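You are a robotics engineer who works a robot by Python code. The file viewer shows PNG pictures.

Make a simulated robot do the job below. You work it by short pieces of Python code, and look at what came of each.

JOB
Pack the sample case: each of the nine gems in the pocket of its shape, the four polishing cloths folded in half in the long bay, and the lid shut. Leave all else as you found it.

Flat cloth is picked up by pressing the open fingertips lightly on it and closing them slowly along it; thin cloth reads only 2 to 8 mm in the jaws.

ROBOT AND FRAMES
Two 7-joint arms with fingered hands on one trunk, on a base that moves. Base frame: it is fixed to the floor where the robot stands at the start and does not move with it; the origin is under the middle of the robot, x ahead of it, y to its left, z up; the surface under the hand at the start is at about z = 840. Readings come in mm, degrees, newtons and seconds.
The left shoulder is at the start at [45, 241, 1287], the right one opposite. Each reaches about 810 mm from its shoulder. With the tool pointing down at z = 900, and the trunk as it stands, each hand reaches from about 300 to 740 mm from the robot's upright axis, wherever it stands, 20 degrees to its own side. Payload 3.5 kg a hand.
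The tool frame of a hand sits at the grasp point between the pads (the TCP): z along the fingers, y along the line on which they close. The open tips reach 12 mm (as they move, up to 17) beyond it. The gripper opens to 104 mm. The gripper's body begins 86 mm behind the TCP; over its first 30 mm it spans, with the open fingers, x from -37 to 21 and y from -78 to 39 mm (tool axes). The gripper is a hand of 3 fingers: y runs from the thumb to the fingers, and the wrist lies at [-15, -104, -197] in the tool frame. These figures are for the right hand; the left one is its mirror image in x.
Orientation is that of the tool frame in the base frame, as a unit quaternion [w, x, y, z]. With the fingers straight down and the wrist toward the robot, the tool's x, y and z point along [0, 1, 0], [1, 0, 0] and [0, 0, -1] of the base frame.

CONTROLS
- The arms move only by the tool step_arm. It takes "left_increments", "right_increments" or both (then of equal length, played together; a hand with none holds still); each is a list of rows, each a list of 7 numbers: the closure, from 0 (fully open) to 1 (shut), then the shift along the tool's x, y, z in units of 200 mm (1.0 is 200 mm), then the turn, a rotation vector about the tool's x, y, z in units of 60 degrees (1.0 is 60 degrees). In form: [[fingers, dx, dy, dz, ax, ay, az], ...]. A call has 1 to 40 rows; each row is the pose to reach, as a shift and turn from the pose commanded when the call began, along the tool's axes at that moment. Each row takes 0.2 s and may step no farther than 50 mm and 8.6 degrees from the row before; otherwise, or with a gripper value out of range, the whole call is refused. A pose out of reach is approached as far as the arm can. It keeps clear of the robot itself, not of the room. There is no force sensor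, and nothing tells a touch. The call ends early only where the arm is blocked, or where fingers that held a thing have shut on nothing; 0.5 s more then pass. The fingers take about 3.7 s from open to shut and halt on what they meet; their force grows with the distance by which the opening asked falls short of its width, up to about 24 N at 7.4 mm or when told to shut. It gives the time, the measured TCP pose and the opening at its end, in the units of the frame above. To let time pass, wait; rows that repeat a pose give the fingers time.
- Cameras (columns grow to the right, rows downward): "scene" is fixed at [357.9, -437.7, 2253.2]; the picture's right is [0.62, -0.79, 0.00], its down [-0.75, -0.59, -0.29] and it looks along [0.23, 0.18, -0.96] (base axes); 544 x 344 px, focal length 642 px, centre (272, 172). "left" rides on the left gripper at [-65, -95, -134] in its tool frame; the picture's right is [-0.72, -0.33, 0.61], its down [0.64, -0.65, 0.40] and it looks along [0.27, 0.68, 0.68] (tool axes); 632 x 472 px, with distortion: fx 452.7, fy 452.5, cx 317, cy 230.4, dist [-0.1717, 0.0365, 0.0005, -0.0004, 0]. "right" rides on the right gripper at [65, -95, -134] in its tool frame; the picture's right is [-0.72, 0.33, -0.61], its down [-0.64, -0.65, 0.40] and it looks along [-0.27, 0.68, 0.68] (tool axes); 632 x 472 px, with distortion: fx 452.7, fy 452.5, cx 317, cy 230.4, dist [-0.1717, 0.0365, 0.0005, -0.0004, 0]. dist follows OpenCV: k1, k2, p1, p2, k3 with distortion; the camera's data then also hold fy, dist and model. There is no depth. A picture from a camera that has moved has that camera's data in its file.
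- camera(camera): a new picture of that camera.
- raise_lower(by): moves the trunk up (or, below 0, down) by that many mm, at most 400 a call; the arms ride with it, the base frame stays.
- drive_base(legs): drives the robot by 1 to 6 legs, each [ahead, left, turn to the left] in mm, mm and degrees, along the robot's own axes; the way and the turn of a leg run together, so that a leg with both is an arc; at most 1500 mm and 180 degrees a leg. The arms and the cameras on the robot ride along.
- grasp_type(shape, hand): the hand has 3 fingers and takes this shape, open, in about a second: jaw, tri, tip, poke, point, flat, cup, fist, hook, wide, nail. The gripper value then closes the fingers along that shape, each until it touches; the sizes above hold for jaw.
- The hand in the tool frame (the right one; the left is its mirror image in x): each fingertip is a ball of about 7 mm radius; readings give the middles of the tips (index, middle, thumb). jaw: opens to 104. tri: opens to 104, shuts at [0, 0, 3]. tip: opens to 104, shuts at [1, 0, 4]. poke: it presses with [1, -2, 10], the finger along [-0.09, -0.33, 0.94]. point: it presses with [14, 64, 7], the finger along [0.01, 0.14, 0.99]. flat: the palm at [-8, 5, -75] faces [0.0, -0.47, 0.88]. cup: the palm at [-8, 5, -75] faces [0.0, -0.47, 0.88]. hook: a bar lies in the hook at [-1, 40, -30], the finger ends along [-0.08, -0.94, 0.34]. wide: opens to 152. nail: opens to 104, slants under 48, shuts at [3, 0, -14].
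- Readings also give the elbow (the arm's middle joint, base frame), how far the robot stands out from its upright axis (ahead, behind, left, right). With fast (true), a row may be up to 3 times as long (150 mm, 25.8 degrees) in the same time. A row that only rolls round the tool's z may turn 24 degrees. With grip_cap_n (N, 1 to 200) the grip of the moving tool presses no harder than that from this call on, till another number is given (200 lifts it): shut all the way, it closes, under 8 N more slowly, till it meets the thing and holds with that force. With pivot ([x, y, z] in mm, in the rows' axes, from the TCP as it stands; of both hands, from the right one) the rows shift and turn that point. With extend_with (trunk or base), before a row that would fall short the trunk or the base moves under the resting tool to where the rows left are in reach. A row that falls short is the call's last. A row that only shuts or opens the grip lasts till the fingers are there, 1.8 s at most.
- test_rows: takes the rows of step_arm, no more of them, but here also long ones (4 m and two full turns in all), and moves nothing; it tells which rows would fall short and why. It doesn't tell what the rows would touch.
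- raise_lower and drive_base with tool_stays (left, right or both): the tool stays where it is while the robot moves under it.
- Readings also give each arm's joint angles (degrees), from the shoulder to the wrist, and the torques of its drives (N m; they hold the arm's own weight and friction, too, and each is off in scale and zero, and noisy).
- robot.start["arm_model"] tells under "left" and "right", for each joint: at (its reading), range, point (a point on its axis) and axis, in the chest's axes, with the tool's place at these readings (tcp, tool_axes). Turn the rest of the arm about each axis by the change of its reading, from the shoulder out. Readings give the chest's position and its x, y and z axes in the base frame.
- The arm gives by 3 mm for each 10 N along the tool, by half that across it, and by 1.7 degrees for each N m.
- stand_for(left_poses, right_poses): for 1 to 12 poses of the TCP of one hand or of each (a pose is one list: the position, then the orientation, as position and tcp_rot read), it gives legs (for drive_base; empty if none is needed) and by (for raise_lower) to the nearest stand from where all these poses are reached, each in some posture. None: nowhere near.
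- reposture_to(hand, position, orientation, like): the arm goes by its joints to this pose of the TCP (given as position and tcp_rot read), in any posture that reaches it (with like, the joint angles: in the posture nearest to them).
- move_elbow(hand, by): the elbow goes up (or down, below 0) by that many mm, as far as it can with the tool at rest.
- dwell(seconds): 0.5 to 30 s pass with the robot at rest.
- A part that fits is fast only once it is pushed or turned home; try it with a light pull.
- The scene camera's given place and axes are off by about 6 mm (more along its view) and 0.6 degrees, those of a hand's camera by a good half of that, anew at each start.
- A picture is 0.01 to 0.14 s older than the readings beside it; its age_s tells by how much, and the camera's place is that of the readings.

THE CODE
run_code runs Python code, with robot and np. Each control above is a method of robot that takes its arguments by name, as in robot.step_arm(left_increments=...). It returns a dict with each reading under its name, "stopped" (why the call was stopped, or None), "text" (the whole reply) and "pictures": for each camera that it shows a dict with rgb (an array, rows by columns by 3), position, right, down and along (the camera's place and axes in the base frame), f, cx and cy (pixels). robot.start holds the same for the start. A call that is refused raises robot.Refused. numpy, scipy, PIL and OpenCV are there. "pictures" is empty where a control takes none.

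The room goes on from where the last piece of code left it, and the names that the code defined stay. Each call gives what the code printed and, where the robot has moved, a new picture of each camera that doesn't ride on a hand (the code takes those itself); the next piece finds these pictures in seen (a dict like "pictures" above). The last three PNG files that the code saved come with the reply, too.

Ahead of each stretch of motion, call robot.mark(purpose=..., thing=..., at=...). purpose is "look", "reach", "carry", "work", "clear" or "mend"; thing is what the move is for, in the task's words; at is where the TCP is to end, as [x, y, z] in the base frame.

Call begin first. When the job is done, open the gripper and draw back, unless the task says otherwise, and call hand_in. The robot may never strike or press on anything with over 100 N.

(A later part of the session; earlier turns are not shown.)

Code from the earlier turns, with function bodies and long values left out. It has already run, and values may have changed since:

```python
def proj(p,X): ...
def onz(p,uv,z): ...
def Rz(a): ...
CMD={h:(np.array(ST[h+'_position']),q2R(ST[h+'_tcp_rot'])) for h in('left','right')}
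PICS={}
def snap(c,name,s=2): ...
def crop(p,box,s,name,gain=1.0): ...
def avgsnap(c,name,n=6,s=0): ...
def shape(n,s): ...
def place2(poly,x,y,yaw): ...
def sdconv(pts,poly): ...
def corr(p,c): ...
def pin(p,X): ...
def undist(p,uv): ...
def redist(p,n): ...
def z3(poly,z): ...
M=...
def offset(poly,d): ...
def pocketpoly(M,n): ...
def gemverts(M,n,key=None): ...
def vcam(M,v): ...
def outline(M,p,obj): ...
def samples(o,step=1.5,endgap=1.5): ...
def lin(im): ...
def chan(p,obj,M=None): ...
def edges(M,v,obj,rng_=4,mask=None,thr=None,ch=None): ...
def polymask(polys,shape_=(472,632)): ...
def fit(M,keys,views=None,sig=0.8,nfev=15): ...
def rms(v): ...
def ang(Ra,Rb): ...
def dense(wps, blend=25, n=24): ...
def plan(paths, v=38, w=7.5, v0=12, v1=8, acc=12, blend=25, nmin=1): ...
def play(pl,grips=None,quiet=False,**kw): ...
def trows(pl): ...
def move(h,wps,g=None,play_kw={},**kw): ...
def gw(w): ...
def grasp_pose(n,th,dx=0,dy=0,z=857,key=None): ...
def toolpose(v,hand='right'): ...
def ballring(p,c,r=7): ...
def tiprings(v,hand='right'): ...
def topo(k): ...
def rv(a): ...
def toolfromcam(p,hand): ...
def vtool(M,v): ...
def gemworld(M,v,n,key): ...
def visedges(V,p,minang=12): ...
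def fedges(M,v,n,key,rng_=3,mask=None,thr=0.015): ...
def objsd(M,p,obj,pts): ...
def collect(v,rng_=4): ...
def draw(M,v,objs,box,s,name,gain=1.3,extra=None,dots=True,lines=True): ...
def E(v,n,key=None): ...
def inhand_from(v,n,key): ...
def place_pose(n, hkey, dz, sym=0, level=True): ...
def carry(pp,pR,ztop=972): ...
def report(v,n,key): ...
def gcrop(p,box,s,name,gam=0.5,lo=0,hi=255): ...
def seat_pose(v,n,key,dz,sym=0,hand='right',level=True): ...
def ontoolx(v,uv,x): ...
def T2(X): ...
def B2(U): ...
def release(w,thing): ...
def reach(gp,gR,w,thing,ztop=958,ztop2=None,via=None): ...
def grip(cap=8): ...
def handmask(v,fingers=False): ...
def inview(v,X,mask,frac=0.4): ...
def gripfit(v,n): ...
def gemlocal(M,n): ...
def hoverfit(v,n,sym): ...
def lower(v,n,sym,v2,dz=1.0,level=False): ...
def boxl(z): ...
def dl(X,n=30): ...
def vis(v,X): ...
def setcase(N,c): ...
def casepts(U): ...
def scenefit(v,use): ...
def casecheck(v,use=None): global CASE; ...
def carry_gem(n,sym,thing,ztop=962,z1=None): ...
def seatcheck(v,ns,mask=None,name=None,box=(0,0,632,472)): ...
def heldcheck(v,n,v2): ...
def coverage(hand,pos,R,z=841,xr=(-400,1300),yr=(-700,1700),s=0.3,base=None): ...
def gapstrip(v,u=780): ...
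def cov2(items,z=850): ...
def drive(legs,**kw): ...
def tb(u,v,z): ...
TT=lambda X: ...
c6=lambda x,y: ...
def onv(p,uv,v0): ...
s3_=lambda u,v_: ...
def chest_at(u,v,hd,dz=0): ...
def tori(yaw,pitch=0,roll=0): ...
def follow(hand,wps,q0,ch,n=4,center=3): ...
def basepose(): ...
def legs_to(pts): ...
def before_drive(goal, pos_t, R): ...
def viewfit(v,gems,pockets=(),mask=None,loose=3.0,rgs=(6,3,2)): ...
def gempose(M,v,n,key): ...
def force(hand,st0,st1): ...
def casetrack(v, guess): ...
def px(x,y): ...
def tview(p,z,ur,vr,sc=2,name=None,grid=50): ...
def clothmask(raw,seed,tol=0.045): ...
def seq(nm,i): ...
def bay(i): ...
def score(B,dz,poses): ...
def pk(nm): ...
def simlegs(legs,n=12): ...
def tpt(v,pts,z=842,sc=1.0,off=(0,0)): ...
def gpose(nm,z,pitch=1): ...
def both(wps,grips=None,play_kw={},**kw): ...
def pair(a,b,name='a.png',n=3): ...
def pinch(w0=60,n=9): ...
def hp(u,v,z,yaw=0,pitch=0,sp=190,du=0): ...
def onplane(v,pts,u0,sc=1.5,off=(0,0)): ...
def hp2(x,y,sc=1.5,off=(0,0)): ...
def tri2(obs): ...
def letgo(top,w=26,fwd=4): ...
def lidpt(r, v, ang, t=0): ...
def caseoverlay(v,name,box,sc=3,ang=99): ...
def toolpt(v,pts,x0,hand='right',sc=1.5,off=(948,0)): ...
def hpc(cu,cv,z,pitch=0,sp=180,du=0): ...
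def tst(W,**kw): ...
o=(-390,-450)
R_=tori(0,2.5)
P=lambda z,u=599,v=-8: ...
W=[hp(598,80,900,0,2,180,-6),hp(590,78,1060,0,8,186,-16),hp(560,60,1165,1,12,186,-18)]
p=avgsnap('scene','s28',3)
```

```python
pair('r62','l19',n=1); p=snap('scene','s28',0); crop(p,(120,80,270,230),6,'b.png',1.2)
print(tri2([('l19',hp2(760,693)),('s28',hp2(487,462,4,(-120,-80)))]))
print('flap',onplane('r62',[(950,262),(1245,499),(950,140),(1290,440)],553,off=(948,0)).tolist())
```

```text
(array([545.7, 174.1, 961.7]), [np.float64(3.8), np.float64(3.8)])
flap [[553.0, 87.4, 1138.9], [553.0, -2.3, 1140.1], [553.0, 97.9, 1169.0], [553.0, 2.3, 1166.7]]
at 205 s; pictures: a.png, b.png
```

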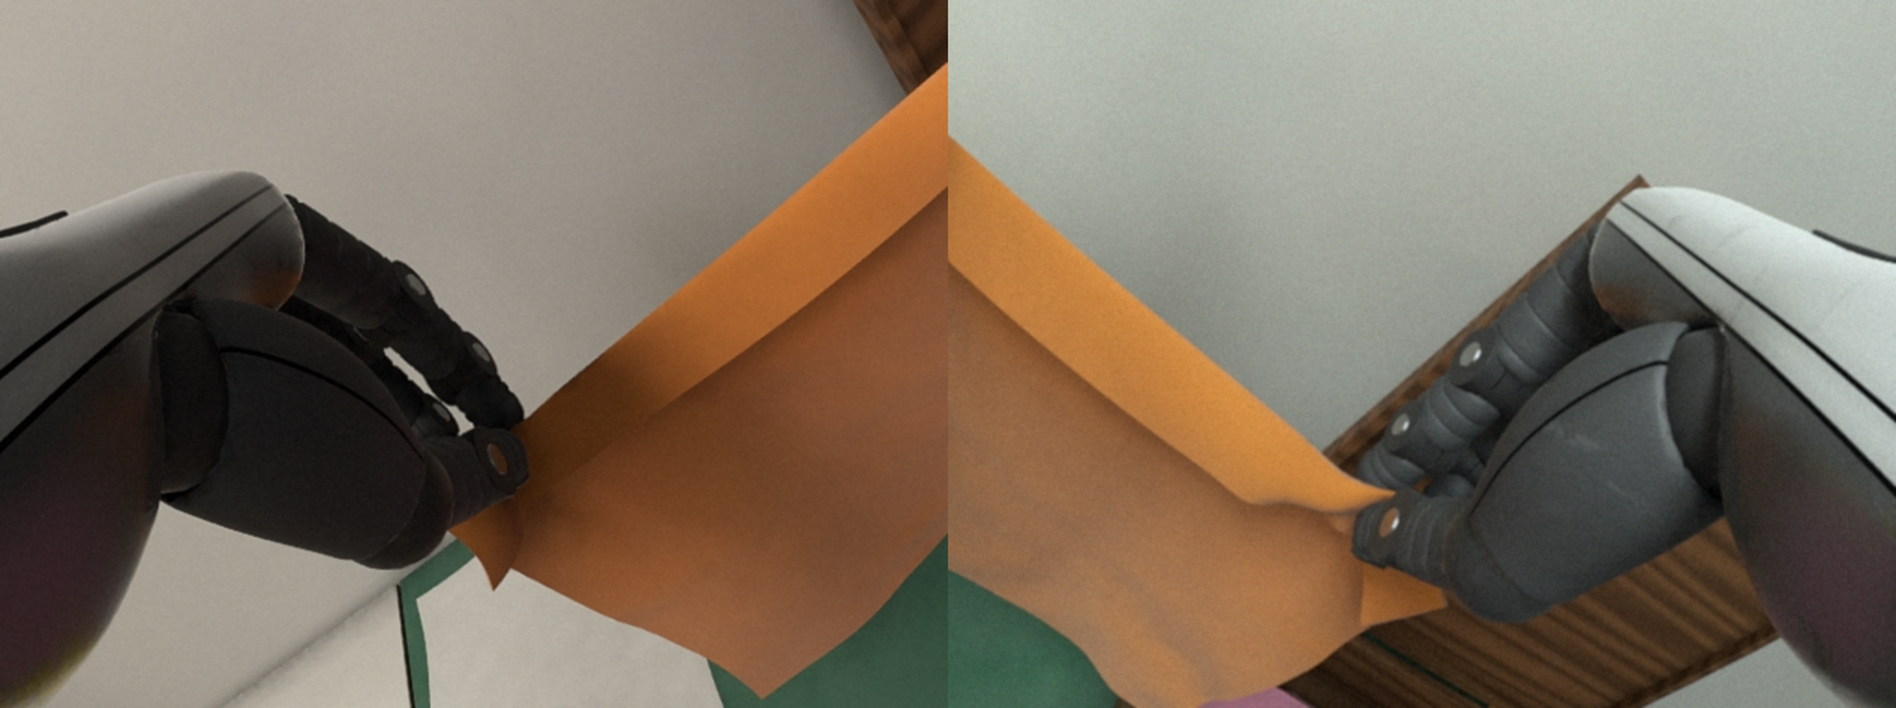

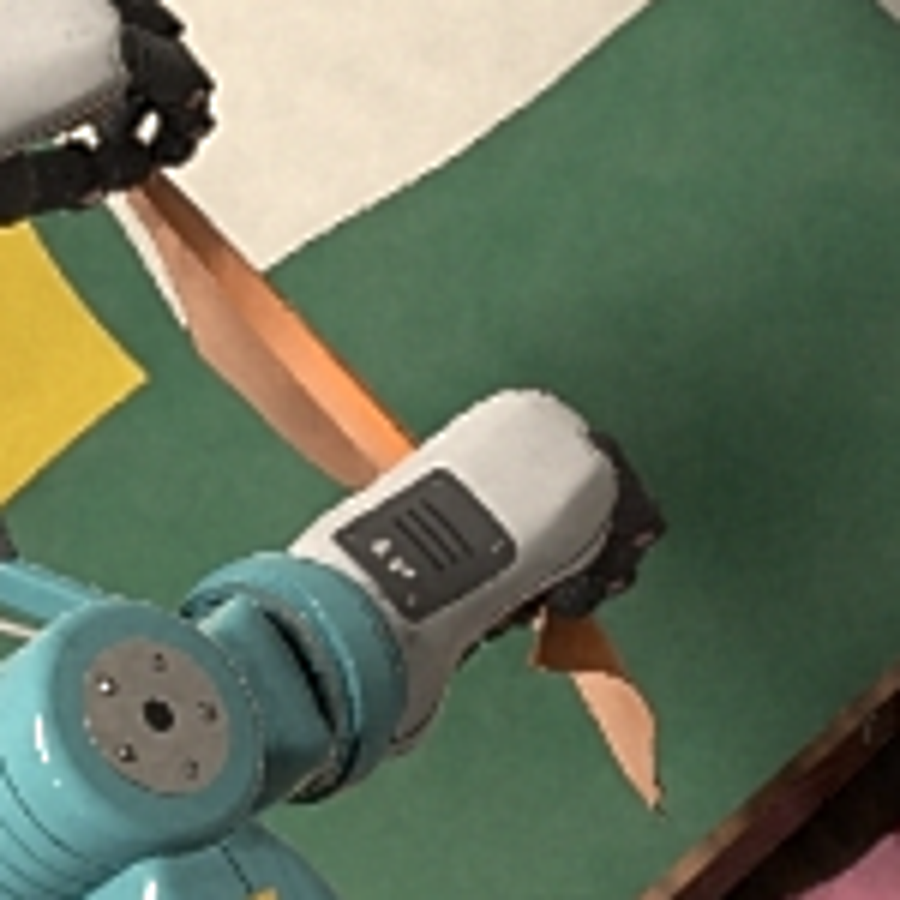

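```python
print(tpt('s28',[(658,808)],955,6,(-720,-480)))
H=lambda cu,z,pitch,cv=-232:hpc(cu,cv,z,pitch,186,-18)
W1=[H(636,1165,12),H(637,1068,12),H(743,964,17)]
robot.mark(purpose='carry',thing='orange polishing cloth',at=W1[-1]['right'][0].round().tolist())
pl=plan({hd:[w[hd] for w in W1[:2]] for hd in('right','left')},v=22,v0=4,v1=6,acc=3.5,blend=45)
t=trows(pl); print(t)
if 'short' not in t:
    play(pl,quiet=True)
    both(W1[2:],v=18,v0=8,v1=6,acc=5)
    pair('r63','l20',n=1)
    p=avgsnap('scene','s29',2); tview(vcam(M,'s29'),856,(480,740),(-420,-40),3,'b.png')
```

```text
[[563.7 -62.9]]
every row is in reach
left fingertips at the last pose, as now bent (base frame): [[516.0, -251.0, 1068.0], [509.0, -233.0, 1067.0], [503.0, -245.0, 1070.0]]
right fingertips at the last pose, as now bent (base frame): [[490.0, -423.0, 1065.0], [487.0, -441.0, 1065.0], [478.0, -429.0, 1063.0]]
right t=212.5 pos [ 597.2 -444.5  964.4] yaw -8.2 z-axis [ 28.6  -4.3 -95.7] w 0.0 q [ 86.  48. -82.  90.  41. -50.  54.] stopped: None
   err [0.  0.2 0.4] 0.2 deg tips [[5.8, -3.2, 2.0], [-12.5, -4.2, 2.7], [-0.9, -15.3, 1.5]]
left t=212.5 pos [ 605.2 -258.8  965.5] yaw -8.4 z-axis [ 28.5  -4.2 -95.8] w 7.7 q [ 94.  -6. -94.  65.  34. -74.  84.] stopped: None
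   err [-0.5 -0.8  1.5] 0.4 deg tips [[-6.1, 15.5, 2.8], [10.8, 7.1, 2.4], [-1.6, 3.1, -1.0]]
at 212 s; pictures: scene, a.png, b.png
```

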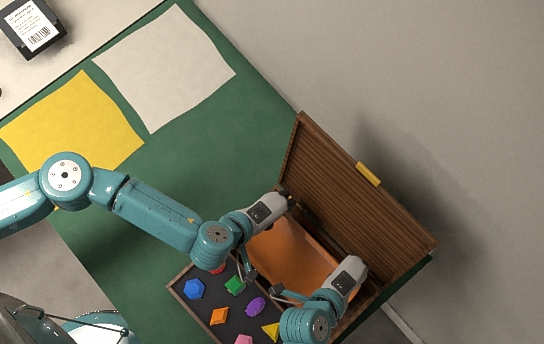

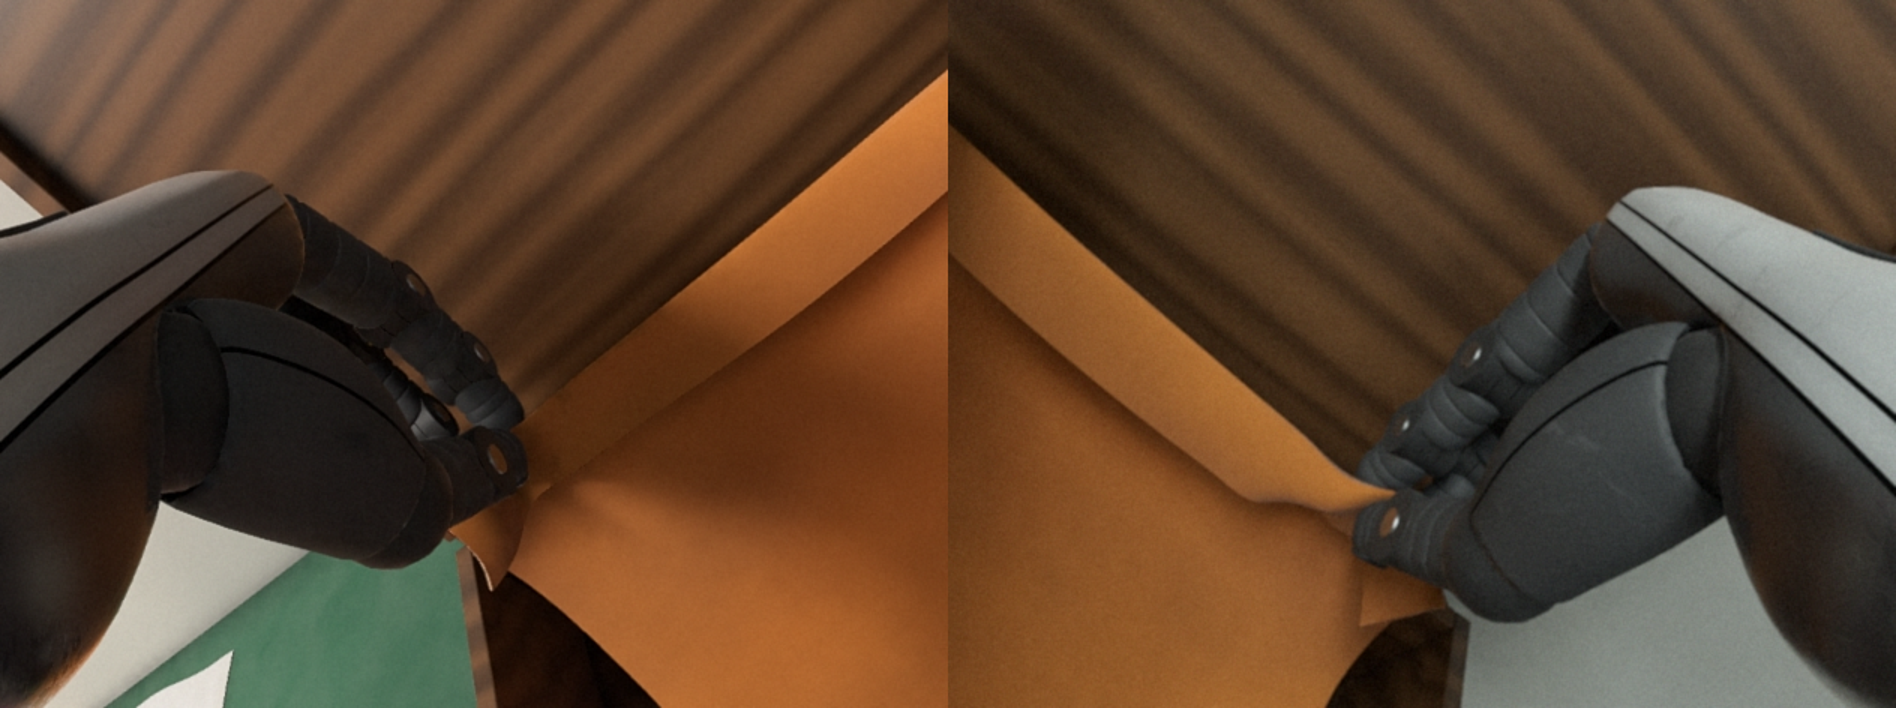

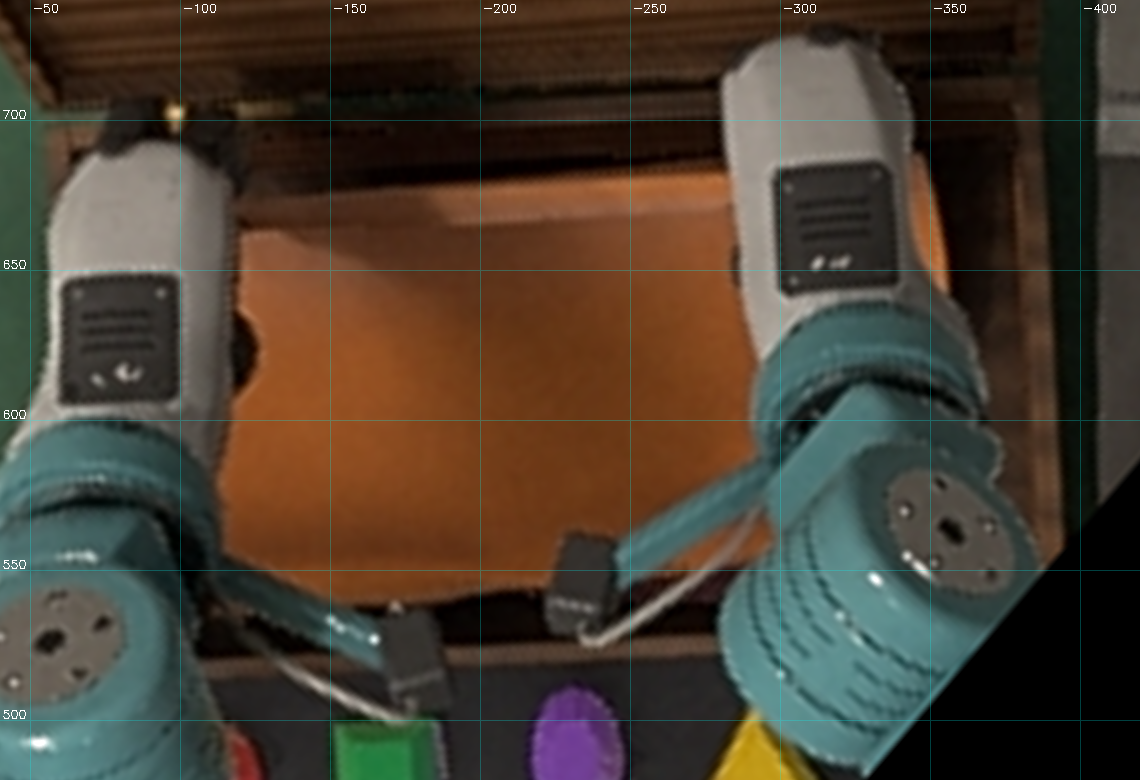

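```python
W2=[H(700,950,8),H(652,900,-2),H(659,874,-4)]
robot.mark(purpose='work',thing='orange polishing cloth',at=W2[-1]['right'][0].round().tolist())
both(W2,v=18,v0=6,v1=5,acc=5,blend=[25,10])
pair('r64','l21',n=1)
p=avgsnap('scene','s30',2); tview(vcam(M,'s30'),862,(480,740),(-420,-40),3,'b.png');
```

```text
right t=215.2 pos [ 514.4 -432.5  874.4] yaw -7.9 z-axis [ -6.7   1.  -99.8] w 0.0 q [ 83.  50. -86.  93.  56. -58.  48.] stopped: None
   err [0.4 0.3 0.4] 0.2 deg tips [[5.8, -3.2, 2.0], [-12.3, -3.7, 3.4], [-0.9, -15.3, 1.5]]
left t=215.2 pos [ 521.8 -246.9  874. ] yaw -8.4 z-axis [ -6.9   0.6 -99.8] w 7.7 q [ 86.  -5. -92.  68.  46. -78.  81.] stopped: None
   err [-0.7 -0.8  0. ] 0.3 deg tips [[-6.1, 15.5, 2.8], [10.8, 7.1, 2.4], [-1.6, 3.1, -1.0]]
at 215 s; pictures: scene, a.png, b.png
```

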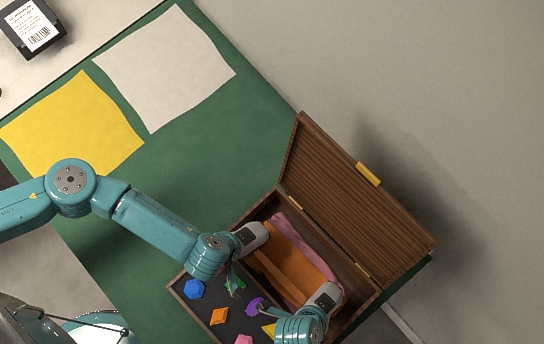

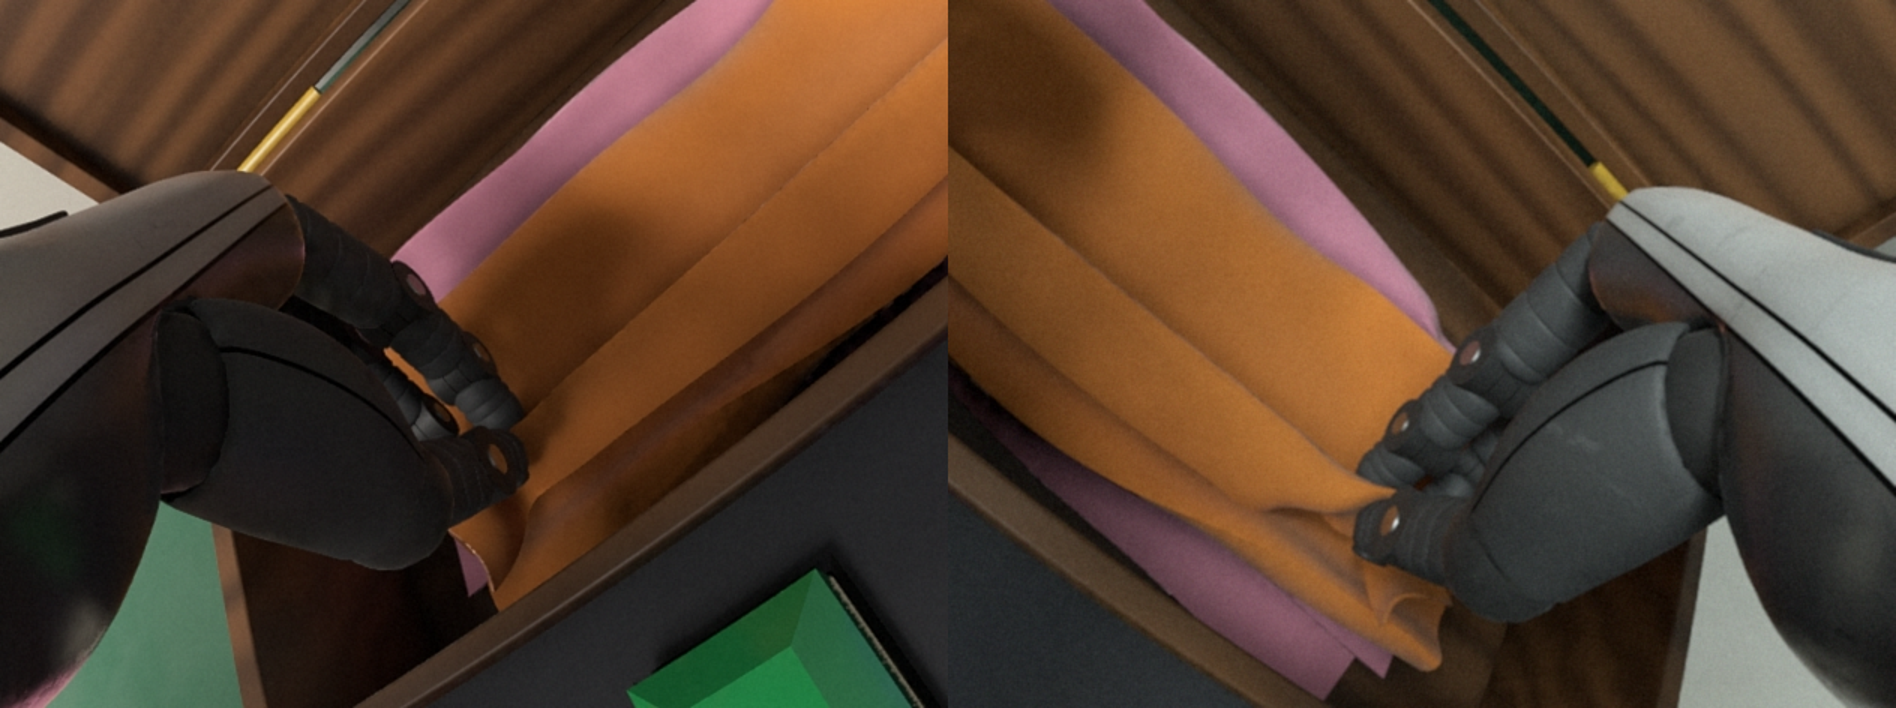

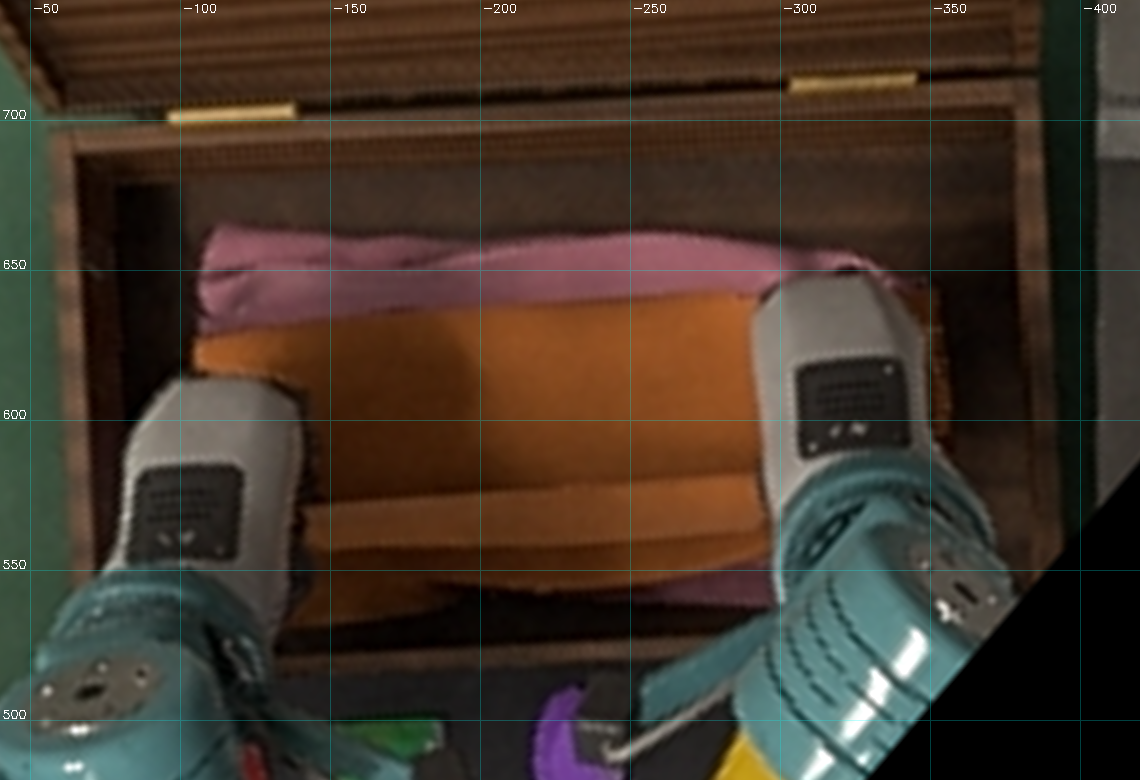

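```python
def onv(v,pts,v0,sc=1.5,off=(0,0),yaw=0):
    p=vcam(M,v); uv=(np.array(pts,float)-off+0.5)/sc-0.5
    Q=Rz(-yaw); A=TT(onz(p,uv,500.))@Q.T; C=Q@TT(np.array(p['position']))[0]; T_=Q@TT(np.array(p['st'][('left' if v[0]=='l' else 'right')+'_position']))[0]
    t=(T_[1]+v0-C[1])/(A[:,1]-C[1]); return (C+(A-C)*t[:,None]-T_).round(1).tolist()
for v0 in(24,28,32): print('hang L',v0,onv('l19',[(510,570),(640,625),(762,697)],v0,yaw=1))
for v0 in(24,28,32): print('turn L',v0,onv('l20',[(510,575),(585,635),(660,706)],v0,yaw=3.6))
for v0 in(-28,-34): print('turn R',v0,onv('r63',[(1360,640),(1335,680),(1327,706)],v0,off=(948,0),yaw=3.6))
for v0 in(-28,-34): print('hang R',v0,onv('r62',[(1360,628),(1300,672),(1240,700)],v0,off=(948,0),yaw=1))
p=avgsnap('right','r64',4); gcrop(p,(0,200,400,472),3,'a.png',0.7)
p=avgsnap('left','l21',4); gcrop(p,(270,90,632,472),3,'b.png',0.6)
```

```text
hang L 24 [[0.7, 24.0, -33.6], [7.7, 24.0, -113.9], [1.0, 24.0, -225.1]]
hang L 28 [[6.2, 28.0, -40.2], [13.5, 28.0, -124.1], [6.5, 28.0, -240.3]]
hang L 32 [[11.7, 32.0, -46.8], [19.3, 32.0, -134.3], [12.0, 32.0, -255.6]]
turn L 24 [[1.4, 24.0, -32.8], [-5.8, 24.0, -67.1], [-20.2, 24.0, -103.3]]
turn L 28 [[7.4, 28.0, -38.9], [-0.2, 28.0, -74.8], [-15.2, 28.0, -112.5]]
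turn L 32 [[13.3, 32.0, -45.1], [5.4, 32.0, -82.5], [-10.2, 32.0, -121.8]]
turn R -28 [[-10.7, -28.0, -51.7], [-21.5, -28.0, -59.9], [-29.9, -28.0, -60.5]]
turn R -34 [[-3.1, -34.0, -61.3], [-14.7, -34.0, -69.9], [-23.6, -34.0, -70.6]]
hang R -28 [[-9.8, -28.0, -52.9], [-17.4, -28.0, -81.6], [-19.2, -28.0, -119.5]]
hang R -34 [[-2.9, -34.0, -63.1], [-11.0, -34.0, -93.6], [-12.9, -34.0, -133.8]]
at 215 s; pictures: a.png, b.png
```

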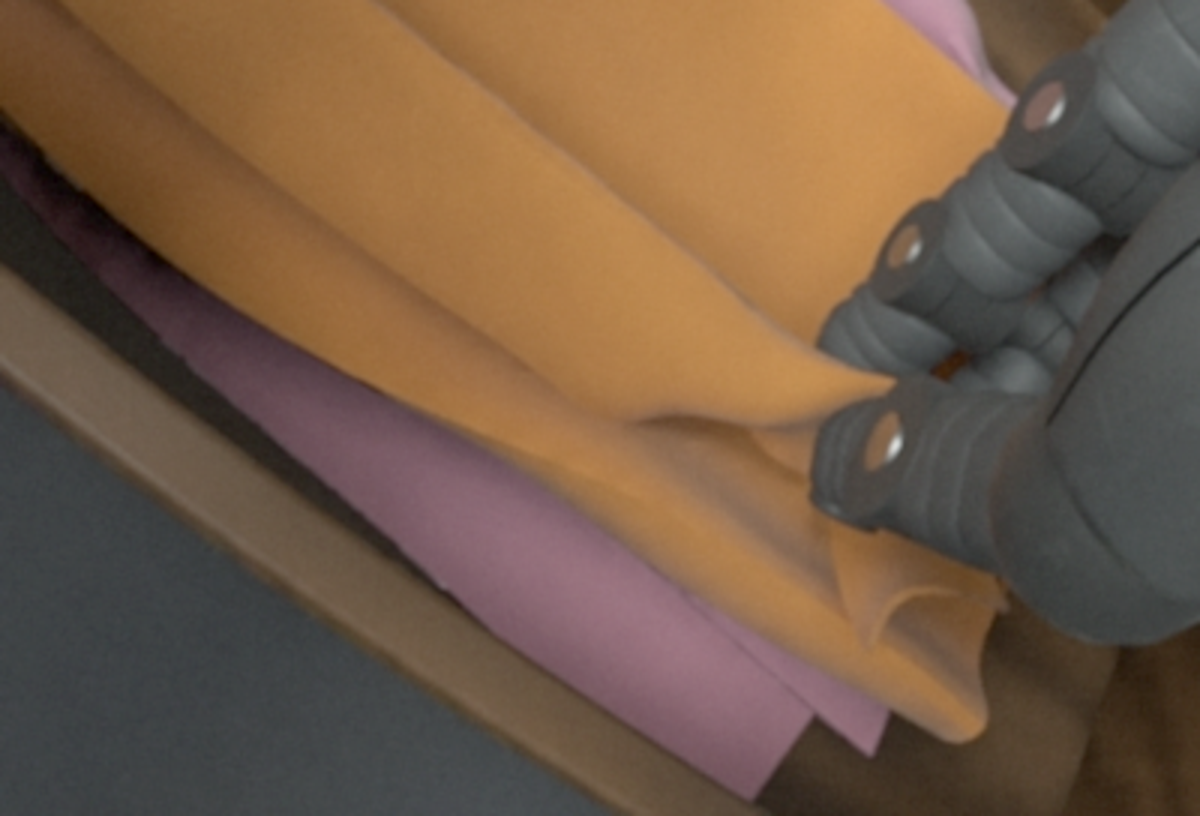

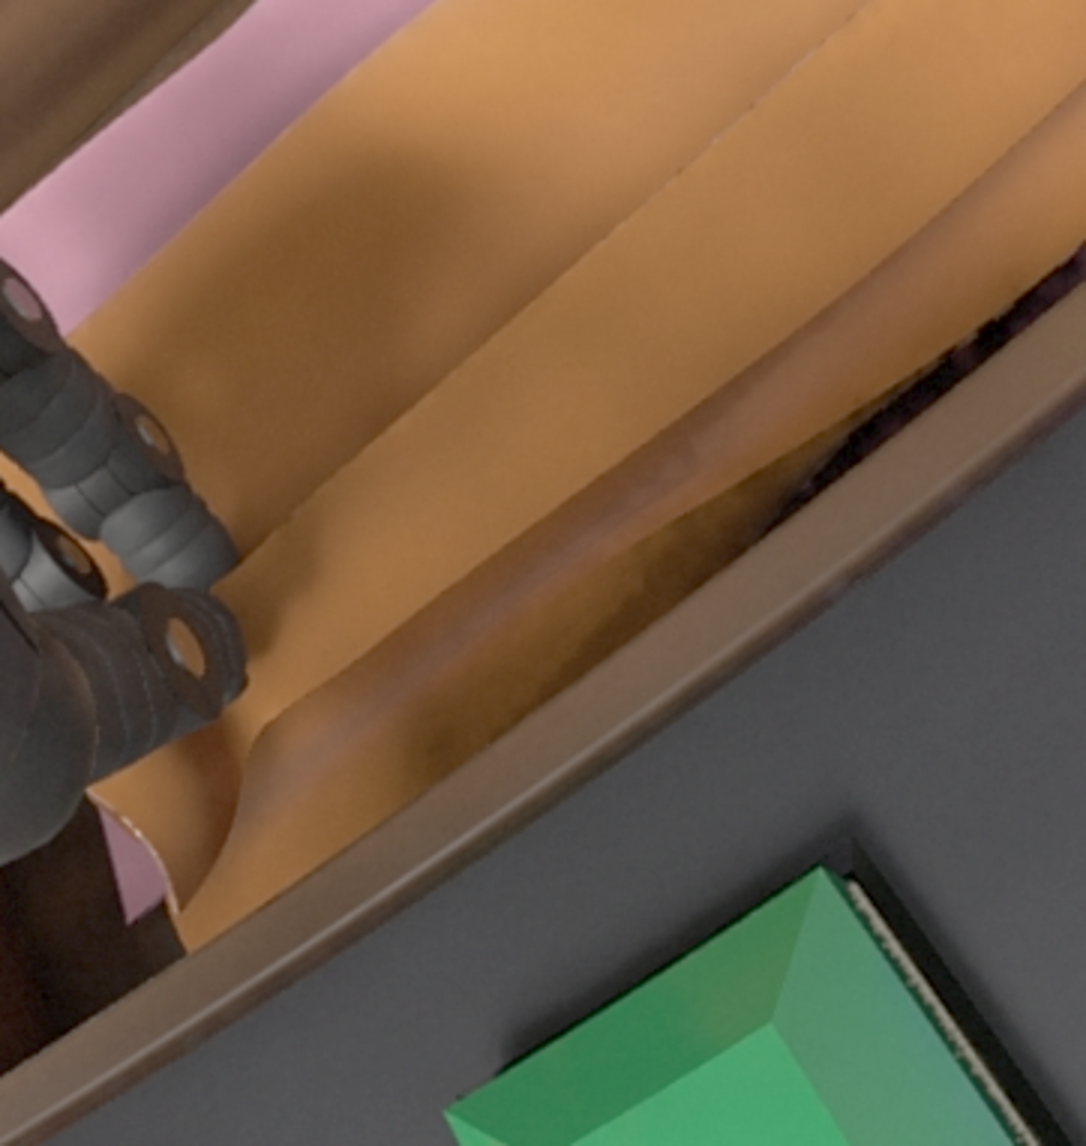

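```python
W=[H(680,960,6),H(660,1070,10),H(620,1112,12)]
robot.mark(purpose='mend',thing='orange polishing cloth',at=W[-1]['right'][0].round().tolist())
both(W,v=24,v0=8,v1=4,acc=5,blend=[40,30])
for i in range(6): robot.camera(camera='scene')
pair('r65','l22',n=1)
p=avgsnap('scene','s31',2); tview(vcam(M,'s31'),870,(480,740),(-420,-40),3,'b.png');
```

```text
right t=218.7 pos [ 475.9 -427.2 1111.7] yaw -8.3 z-axis [ 20.9  -2.9 -97.7] w 0.0 q [103.  62. -74. 116.  62. -76.  52.] stopped: None
   err [ 0.5  0.1 -0.3] 0.3 deg tips [[5.8, -3.2, 2.0], [-12.2, -3.2, 2.5], [-0.9, -15.3, 1.5]]
left t=218.7 pos [ 483.4 -240.8 1112.1] yaw -8.2 z-axis [ 20.3  -3.7 -97.8] w 7.7 q [111.  -2. -83.  90.  54. -99.  90.] stopped: None
   err [-0.5 -0.2  0.1] 0.5 deg tips [[-6.1, 15.5, 2.8], [10.8, 7.1, 2.4], [-1.6, 3.1, -1.0]]
at 221 s; pictures: scene, a.png, b.png
```

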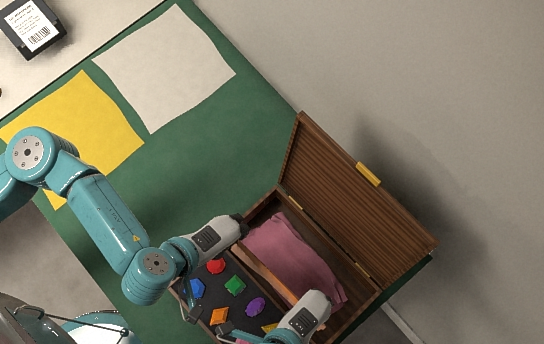

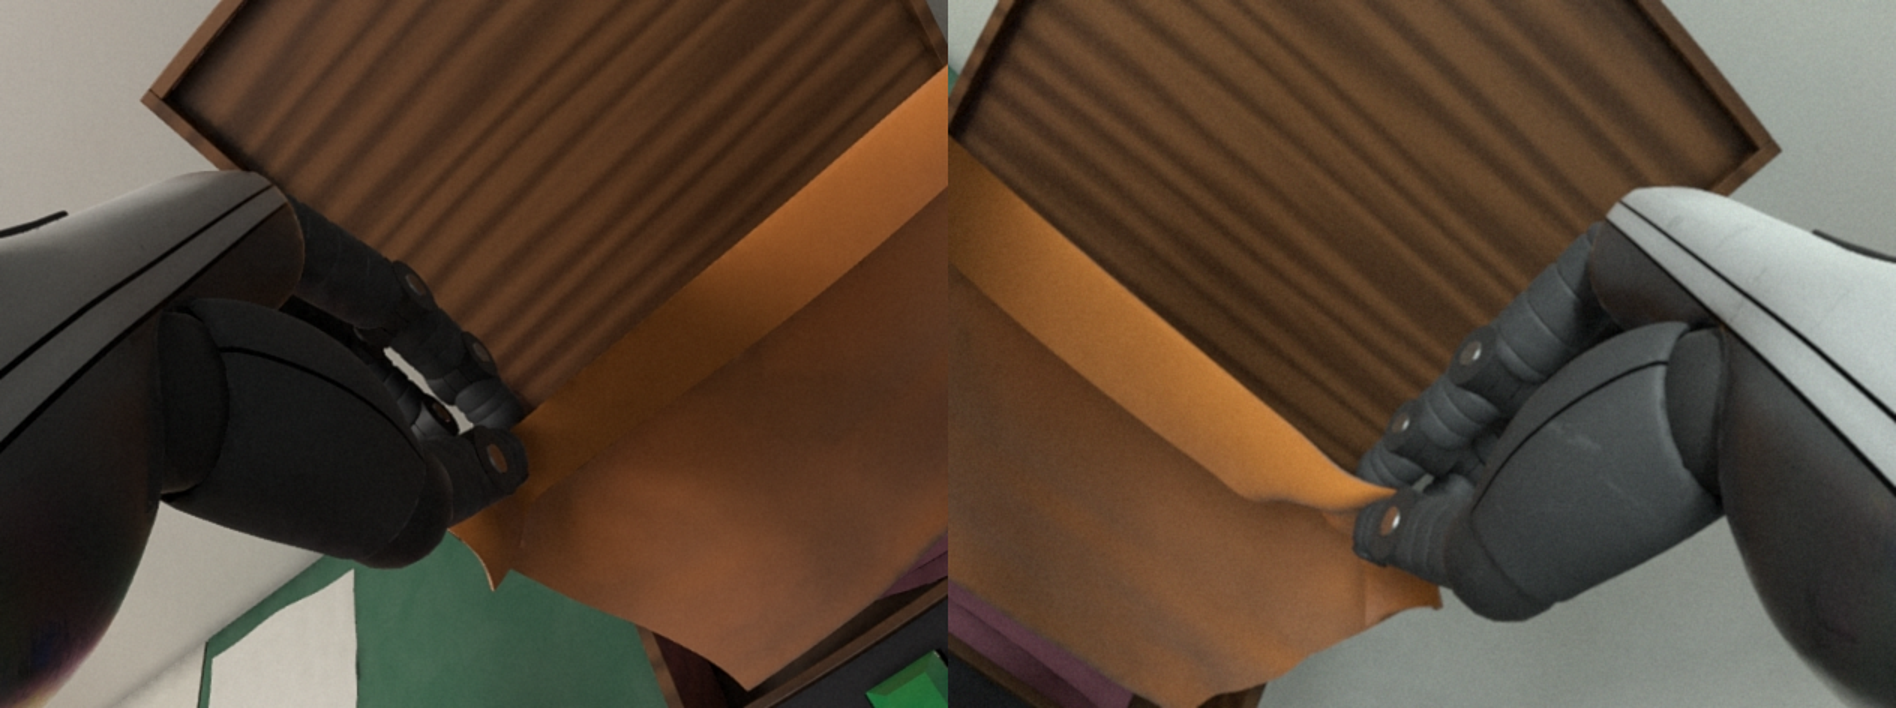

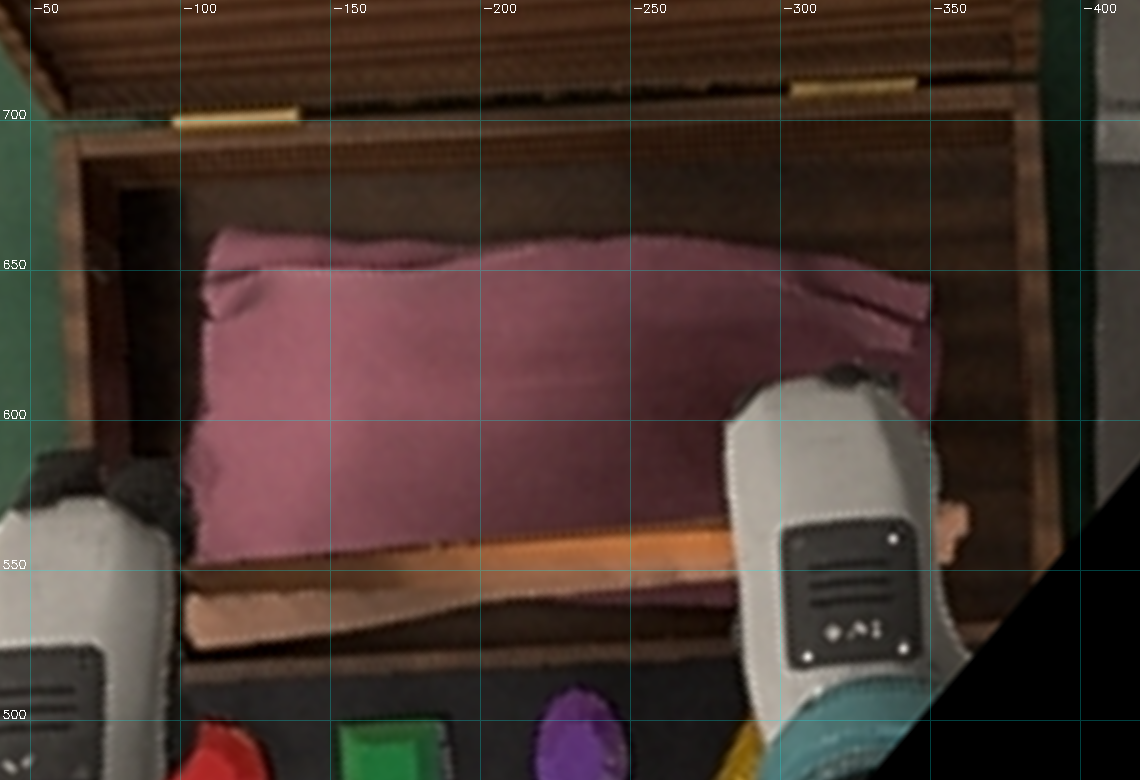

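```python
sp_=lambda v,u_,v_,z:proj(vcam(M,v),np.array([tb(u_,v_,z)]))[0]
print(tri2([('l22',hp2(748,690)),('s31',sp_('s31',523.5,-106,870))]))
for q in [(572,-360),(555,-360)]: print(tri2([('r65',hp2(1200,704,1.5,(948,0))),('s31',sp_('s31',*q,870))]))
print(TT(CMD['right'][0]),TT(CMD['left'][0]))
print('edge on z=884',tpt('r65',[(950,585),(1010,608),(1090,670),(1170,706)],884,1.5,(948,0)).tolist(),tpt('l22',[(748,690),(850,615),(945,533)],884,1.5).tolist())
gcrop(PICS['r65'],(0,330,300,472),4,'a.png',0.55)
```

```text
(array([ 521.8, -113.1,  903.1]), [np.float64(1.3), np.float64(1.3)])
(array([ 565.2, -362.7,  908.4]), [np.float64(4.2), np.float64(4.2)])
(array([ 550.5, -358.5,  933.1]), [np.float64(1.5), np.float64(1.5)])
[[ 552.36 -321.71 1112.  ]] [[ 522.7  -137.21 1112.  ]]
edge on z=884 [[546.9, -243.0], [555.7, -270.2], [554.8, -317.4], [563.0, -360.4]] [[529.2, -108.7], [536.9, -170.1], [546.4, -228.2]]
at 221 s; pictures: a.png
```

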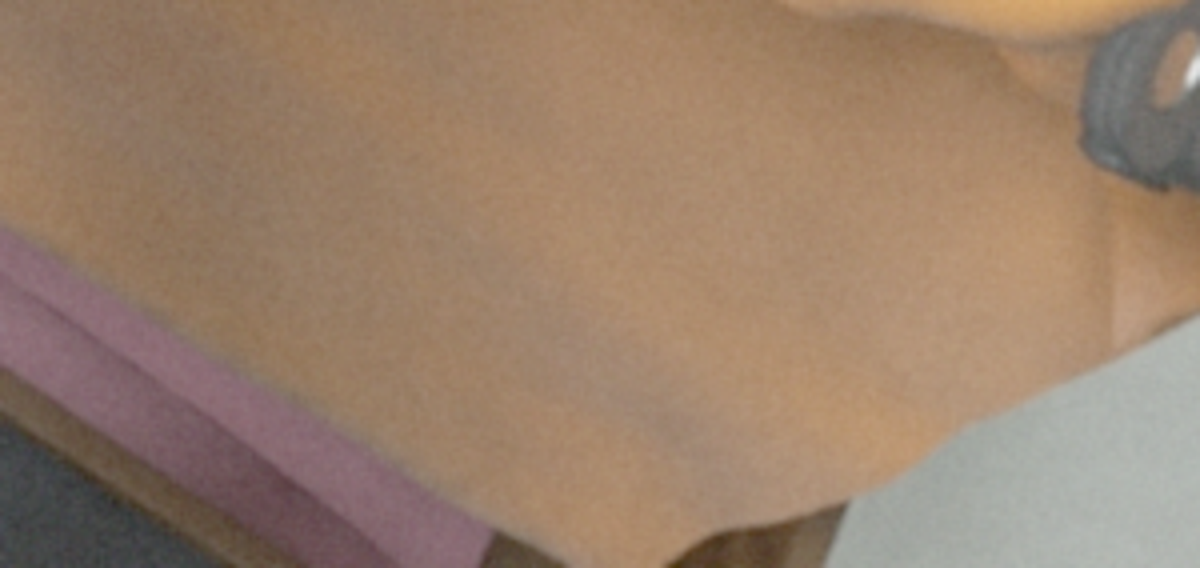

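```python
Hd=lambda cu,z,pitch,du=-18,cv=-233:hpc(cu,cv,z,pitch,186,du)
W=[Hd(613,1070,12,-4),Hd(676,1050,13),Hd(742,997,17)]
robot.mark(purpose='work',thing='orange polishing cloth',at=W[-1]['right'][0].round().tolist())
both(W,v=20,v0=8,v1=6,acc=6,blend=[6,20])
pair('r66','l23',n=1)
p=avgsnap('scene','s32',2); tview(vcam(M,'s32'),856,(480,740),(-420,-40),3,'b.png');
```

```text
right t=223.9 pos [ 596.3 -445.1  997.4] yaw -8.2 z-axis [ 28.6  -4.3 -95.7] w 0.0 q [ 91.  49. -82.  91.  45. -52.  52.] stopped: None
   err [0.2 0.4 0.4] 0.2 deg tips [[5.8, -3.2, 2.0], [-12.2, -3.2, 2.5], [-0.9, -15.3, 1.5]]
left t=223.9 pos [ 603.9 -259.3  997.9] yaw -8.3 z-axis [ 29.   -4.2 -95.6] w 7.7 q [ 98.  -5. -92.  66.  36. -76.  83.] stopped: None
   err [-0.6 -0.5  0.9] 0.2 deg tips [[-6.1, 15.5, 2.8], [10.8, 7.1, 2.4], [-1.6, 3.1, -1.0]]
at 224 s; pictures: scene, a.png, b.png
```

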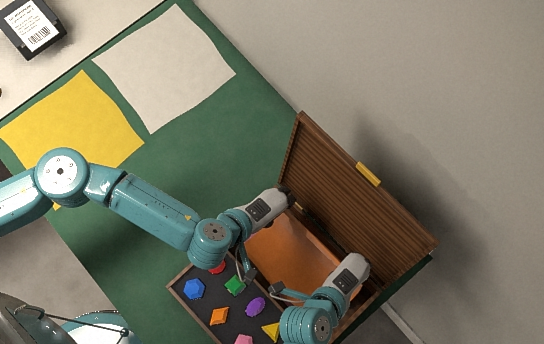

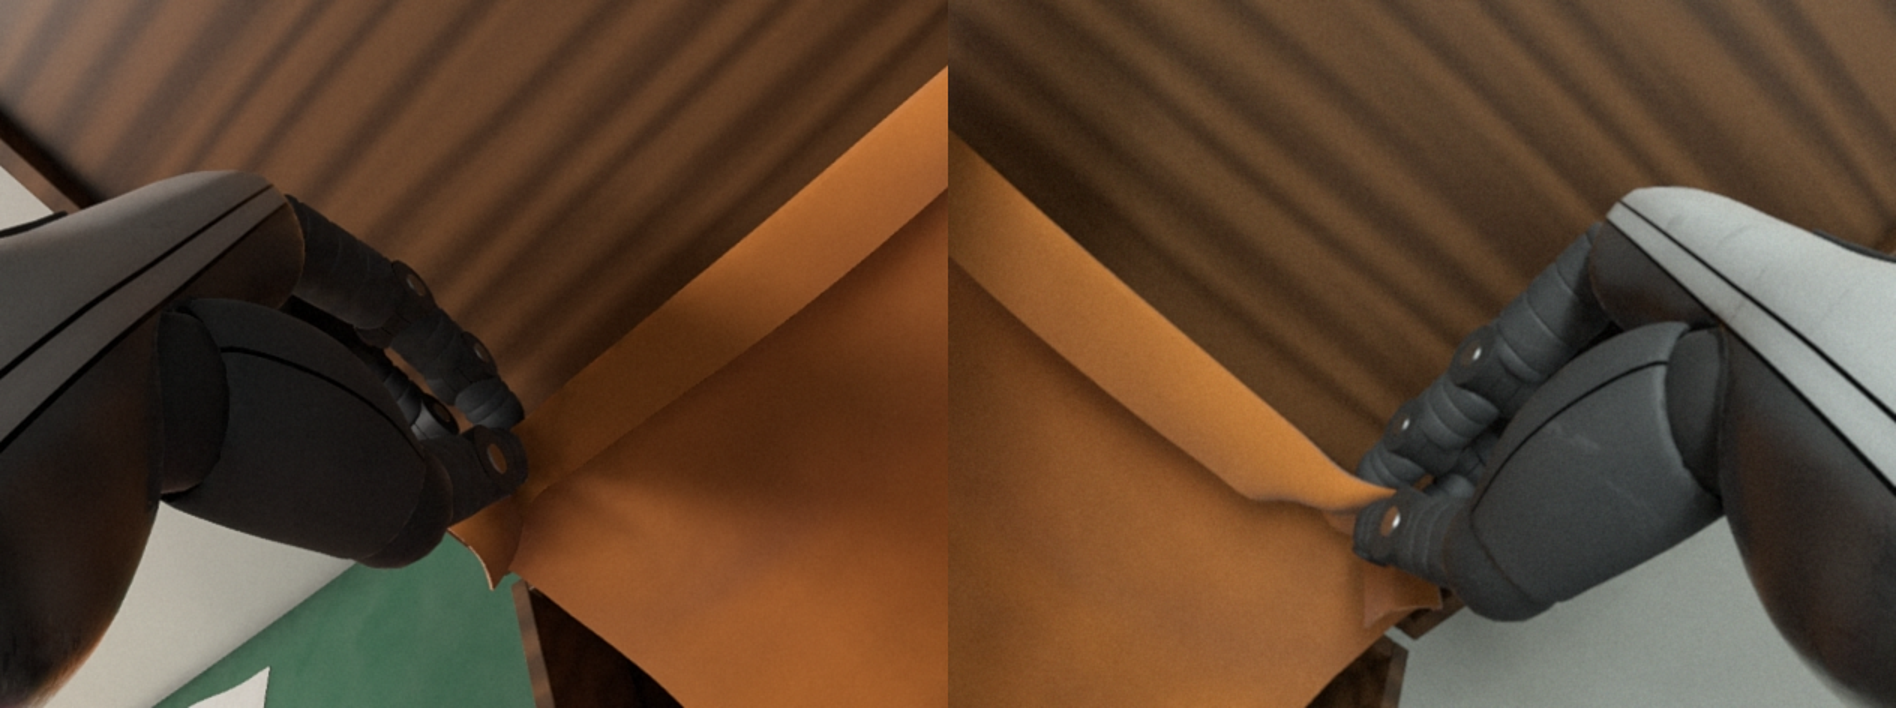

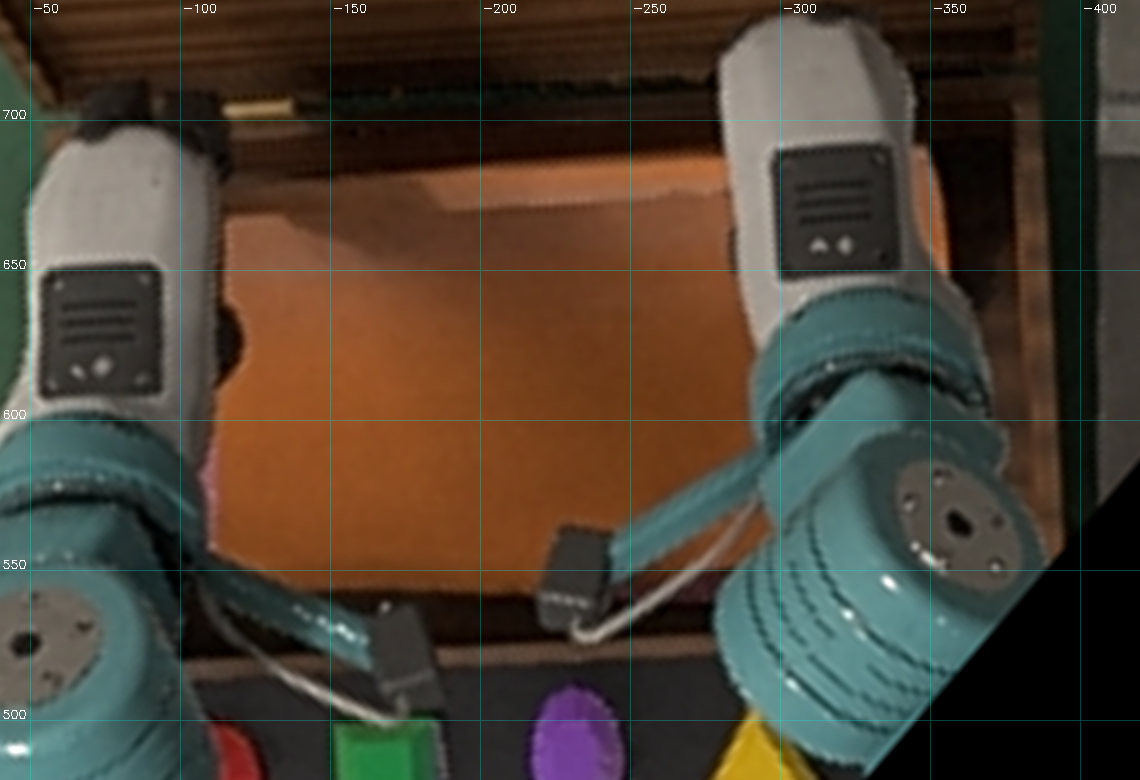

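```python
W2=[Hd(743,968,16),Hd(702,950,8),Hd(653,902,-2),Hd(659,877,-4)]
robot.mark(purpose='work',thing='orange polishing cloth',at=W2[-1]['right'][0].round().tolist())
both(W2,v=18,v0=6,v1=5,acc=5,blend=[14,25,10])
pair('r67','l24',n=1)
p=avgsnap('scene','s33',2); tview(vcam(M,'s33'),865,(480,740),(-420,-40),3,'b.png');
```

```text
right t=226.8 pos [ 513.6 -433.9  876.5] yaw -8.2 z-axis [ -7.    1.1 -99.7] w 0.0 q [ 84.  50. -87.  93.  56. -58.  48.] stopped: None
   err [-0.3 -0.1 -0.5] 0.1 deg tips [[5.8, -3.2, 2.0], [-12.0, -3.9, 3.3], [-1.5, -13.5, 2.3]]
left t=226.8 pos [ 521.6 -247.7  876.4] yaw -8.3 z-axis [ -7.2   0.7 -99.7] w 7.7 q [ 86.  -5. -91.  68.  46. -79.  81.] stopped: None
   err [-0.8 -0.6 -0.6] 0.3 deg tips [[-6.1, 15.5, 2.8], [10.8, 7.1, 2.4], [-1.6, 3.1, -1.0]]
at 227 s; pictures: scene, a.png, b.png
```

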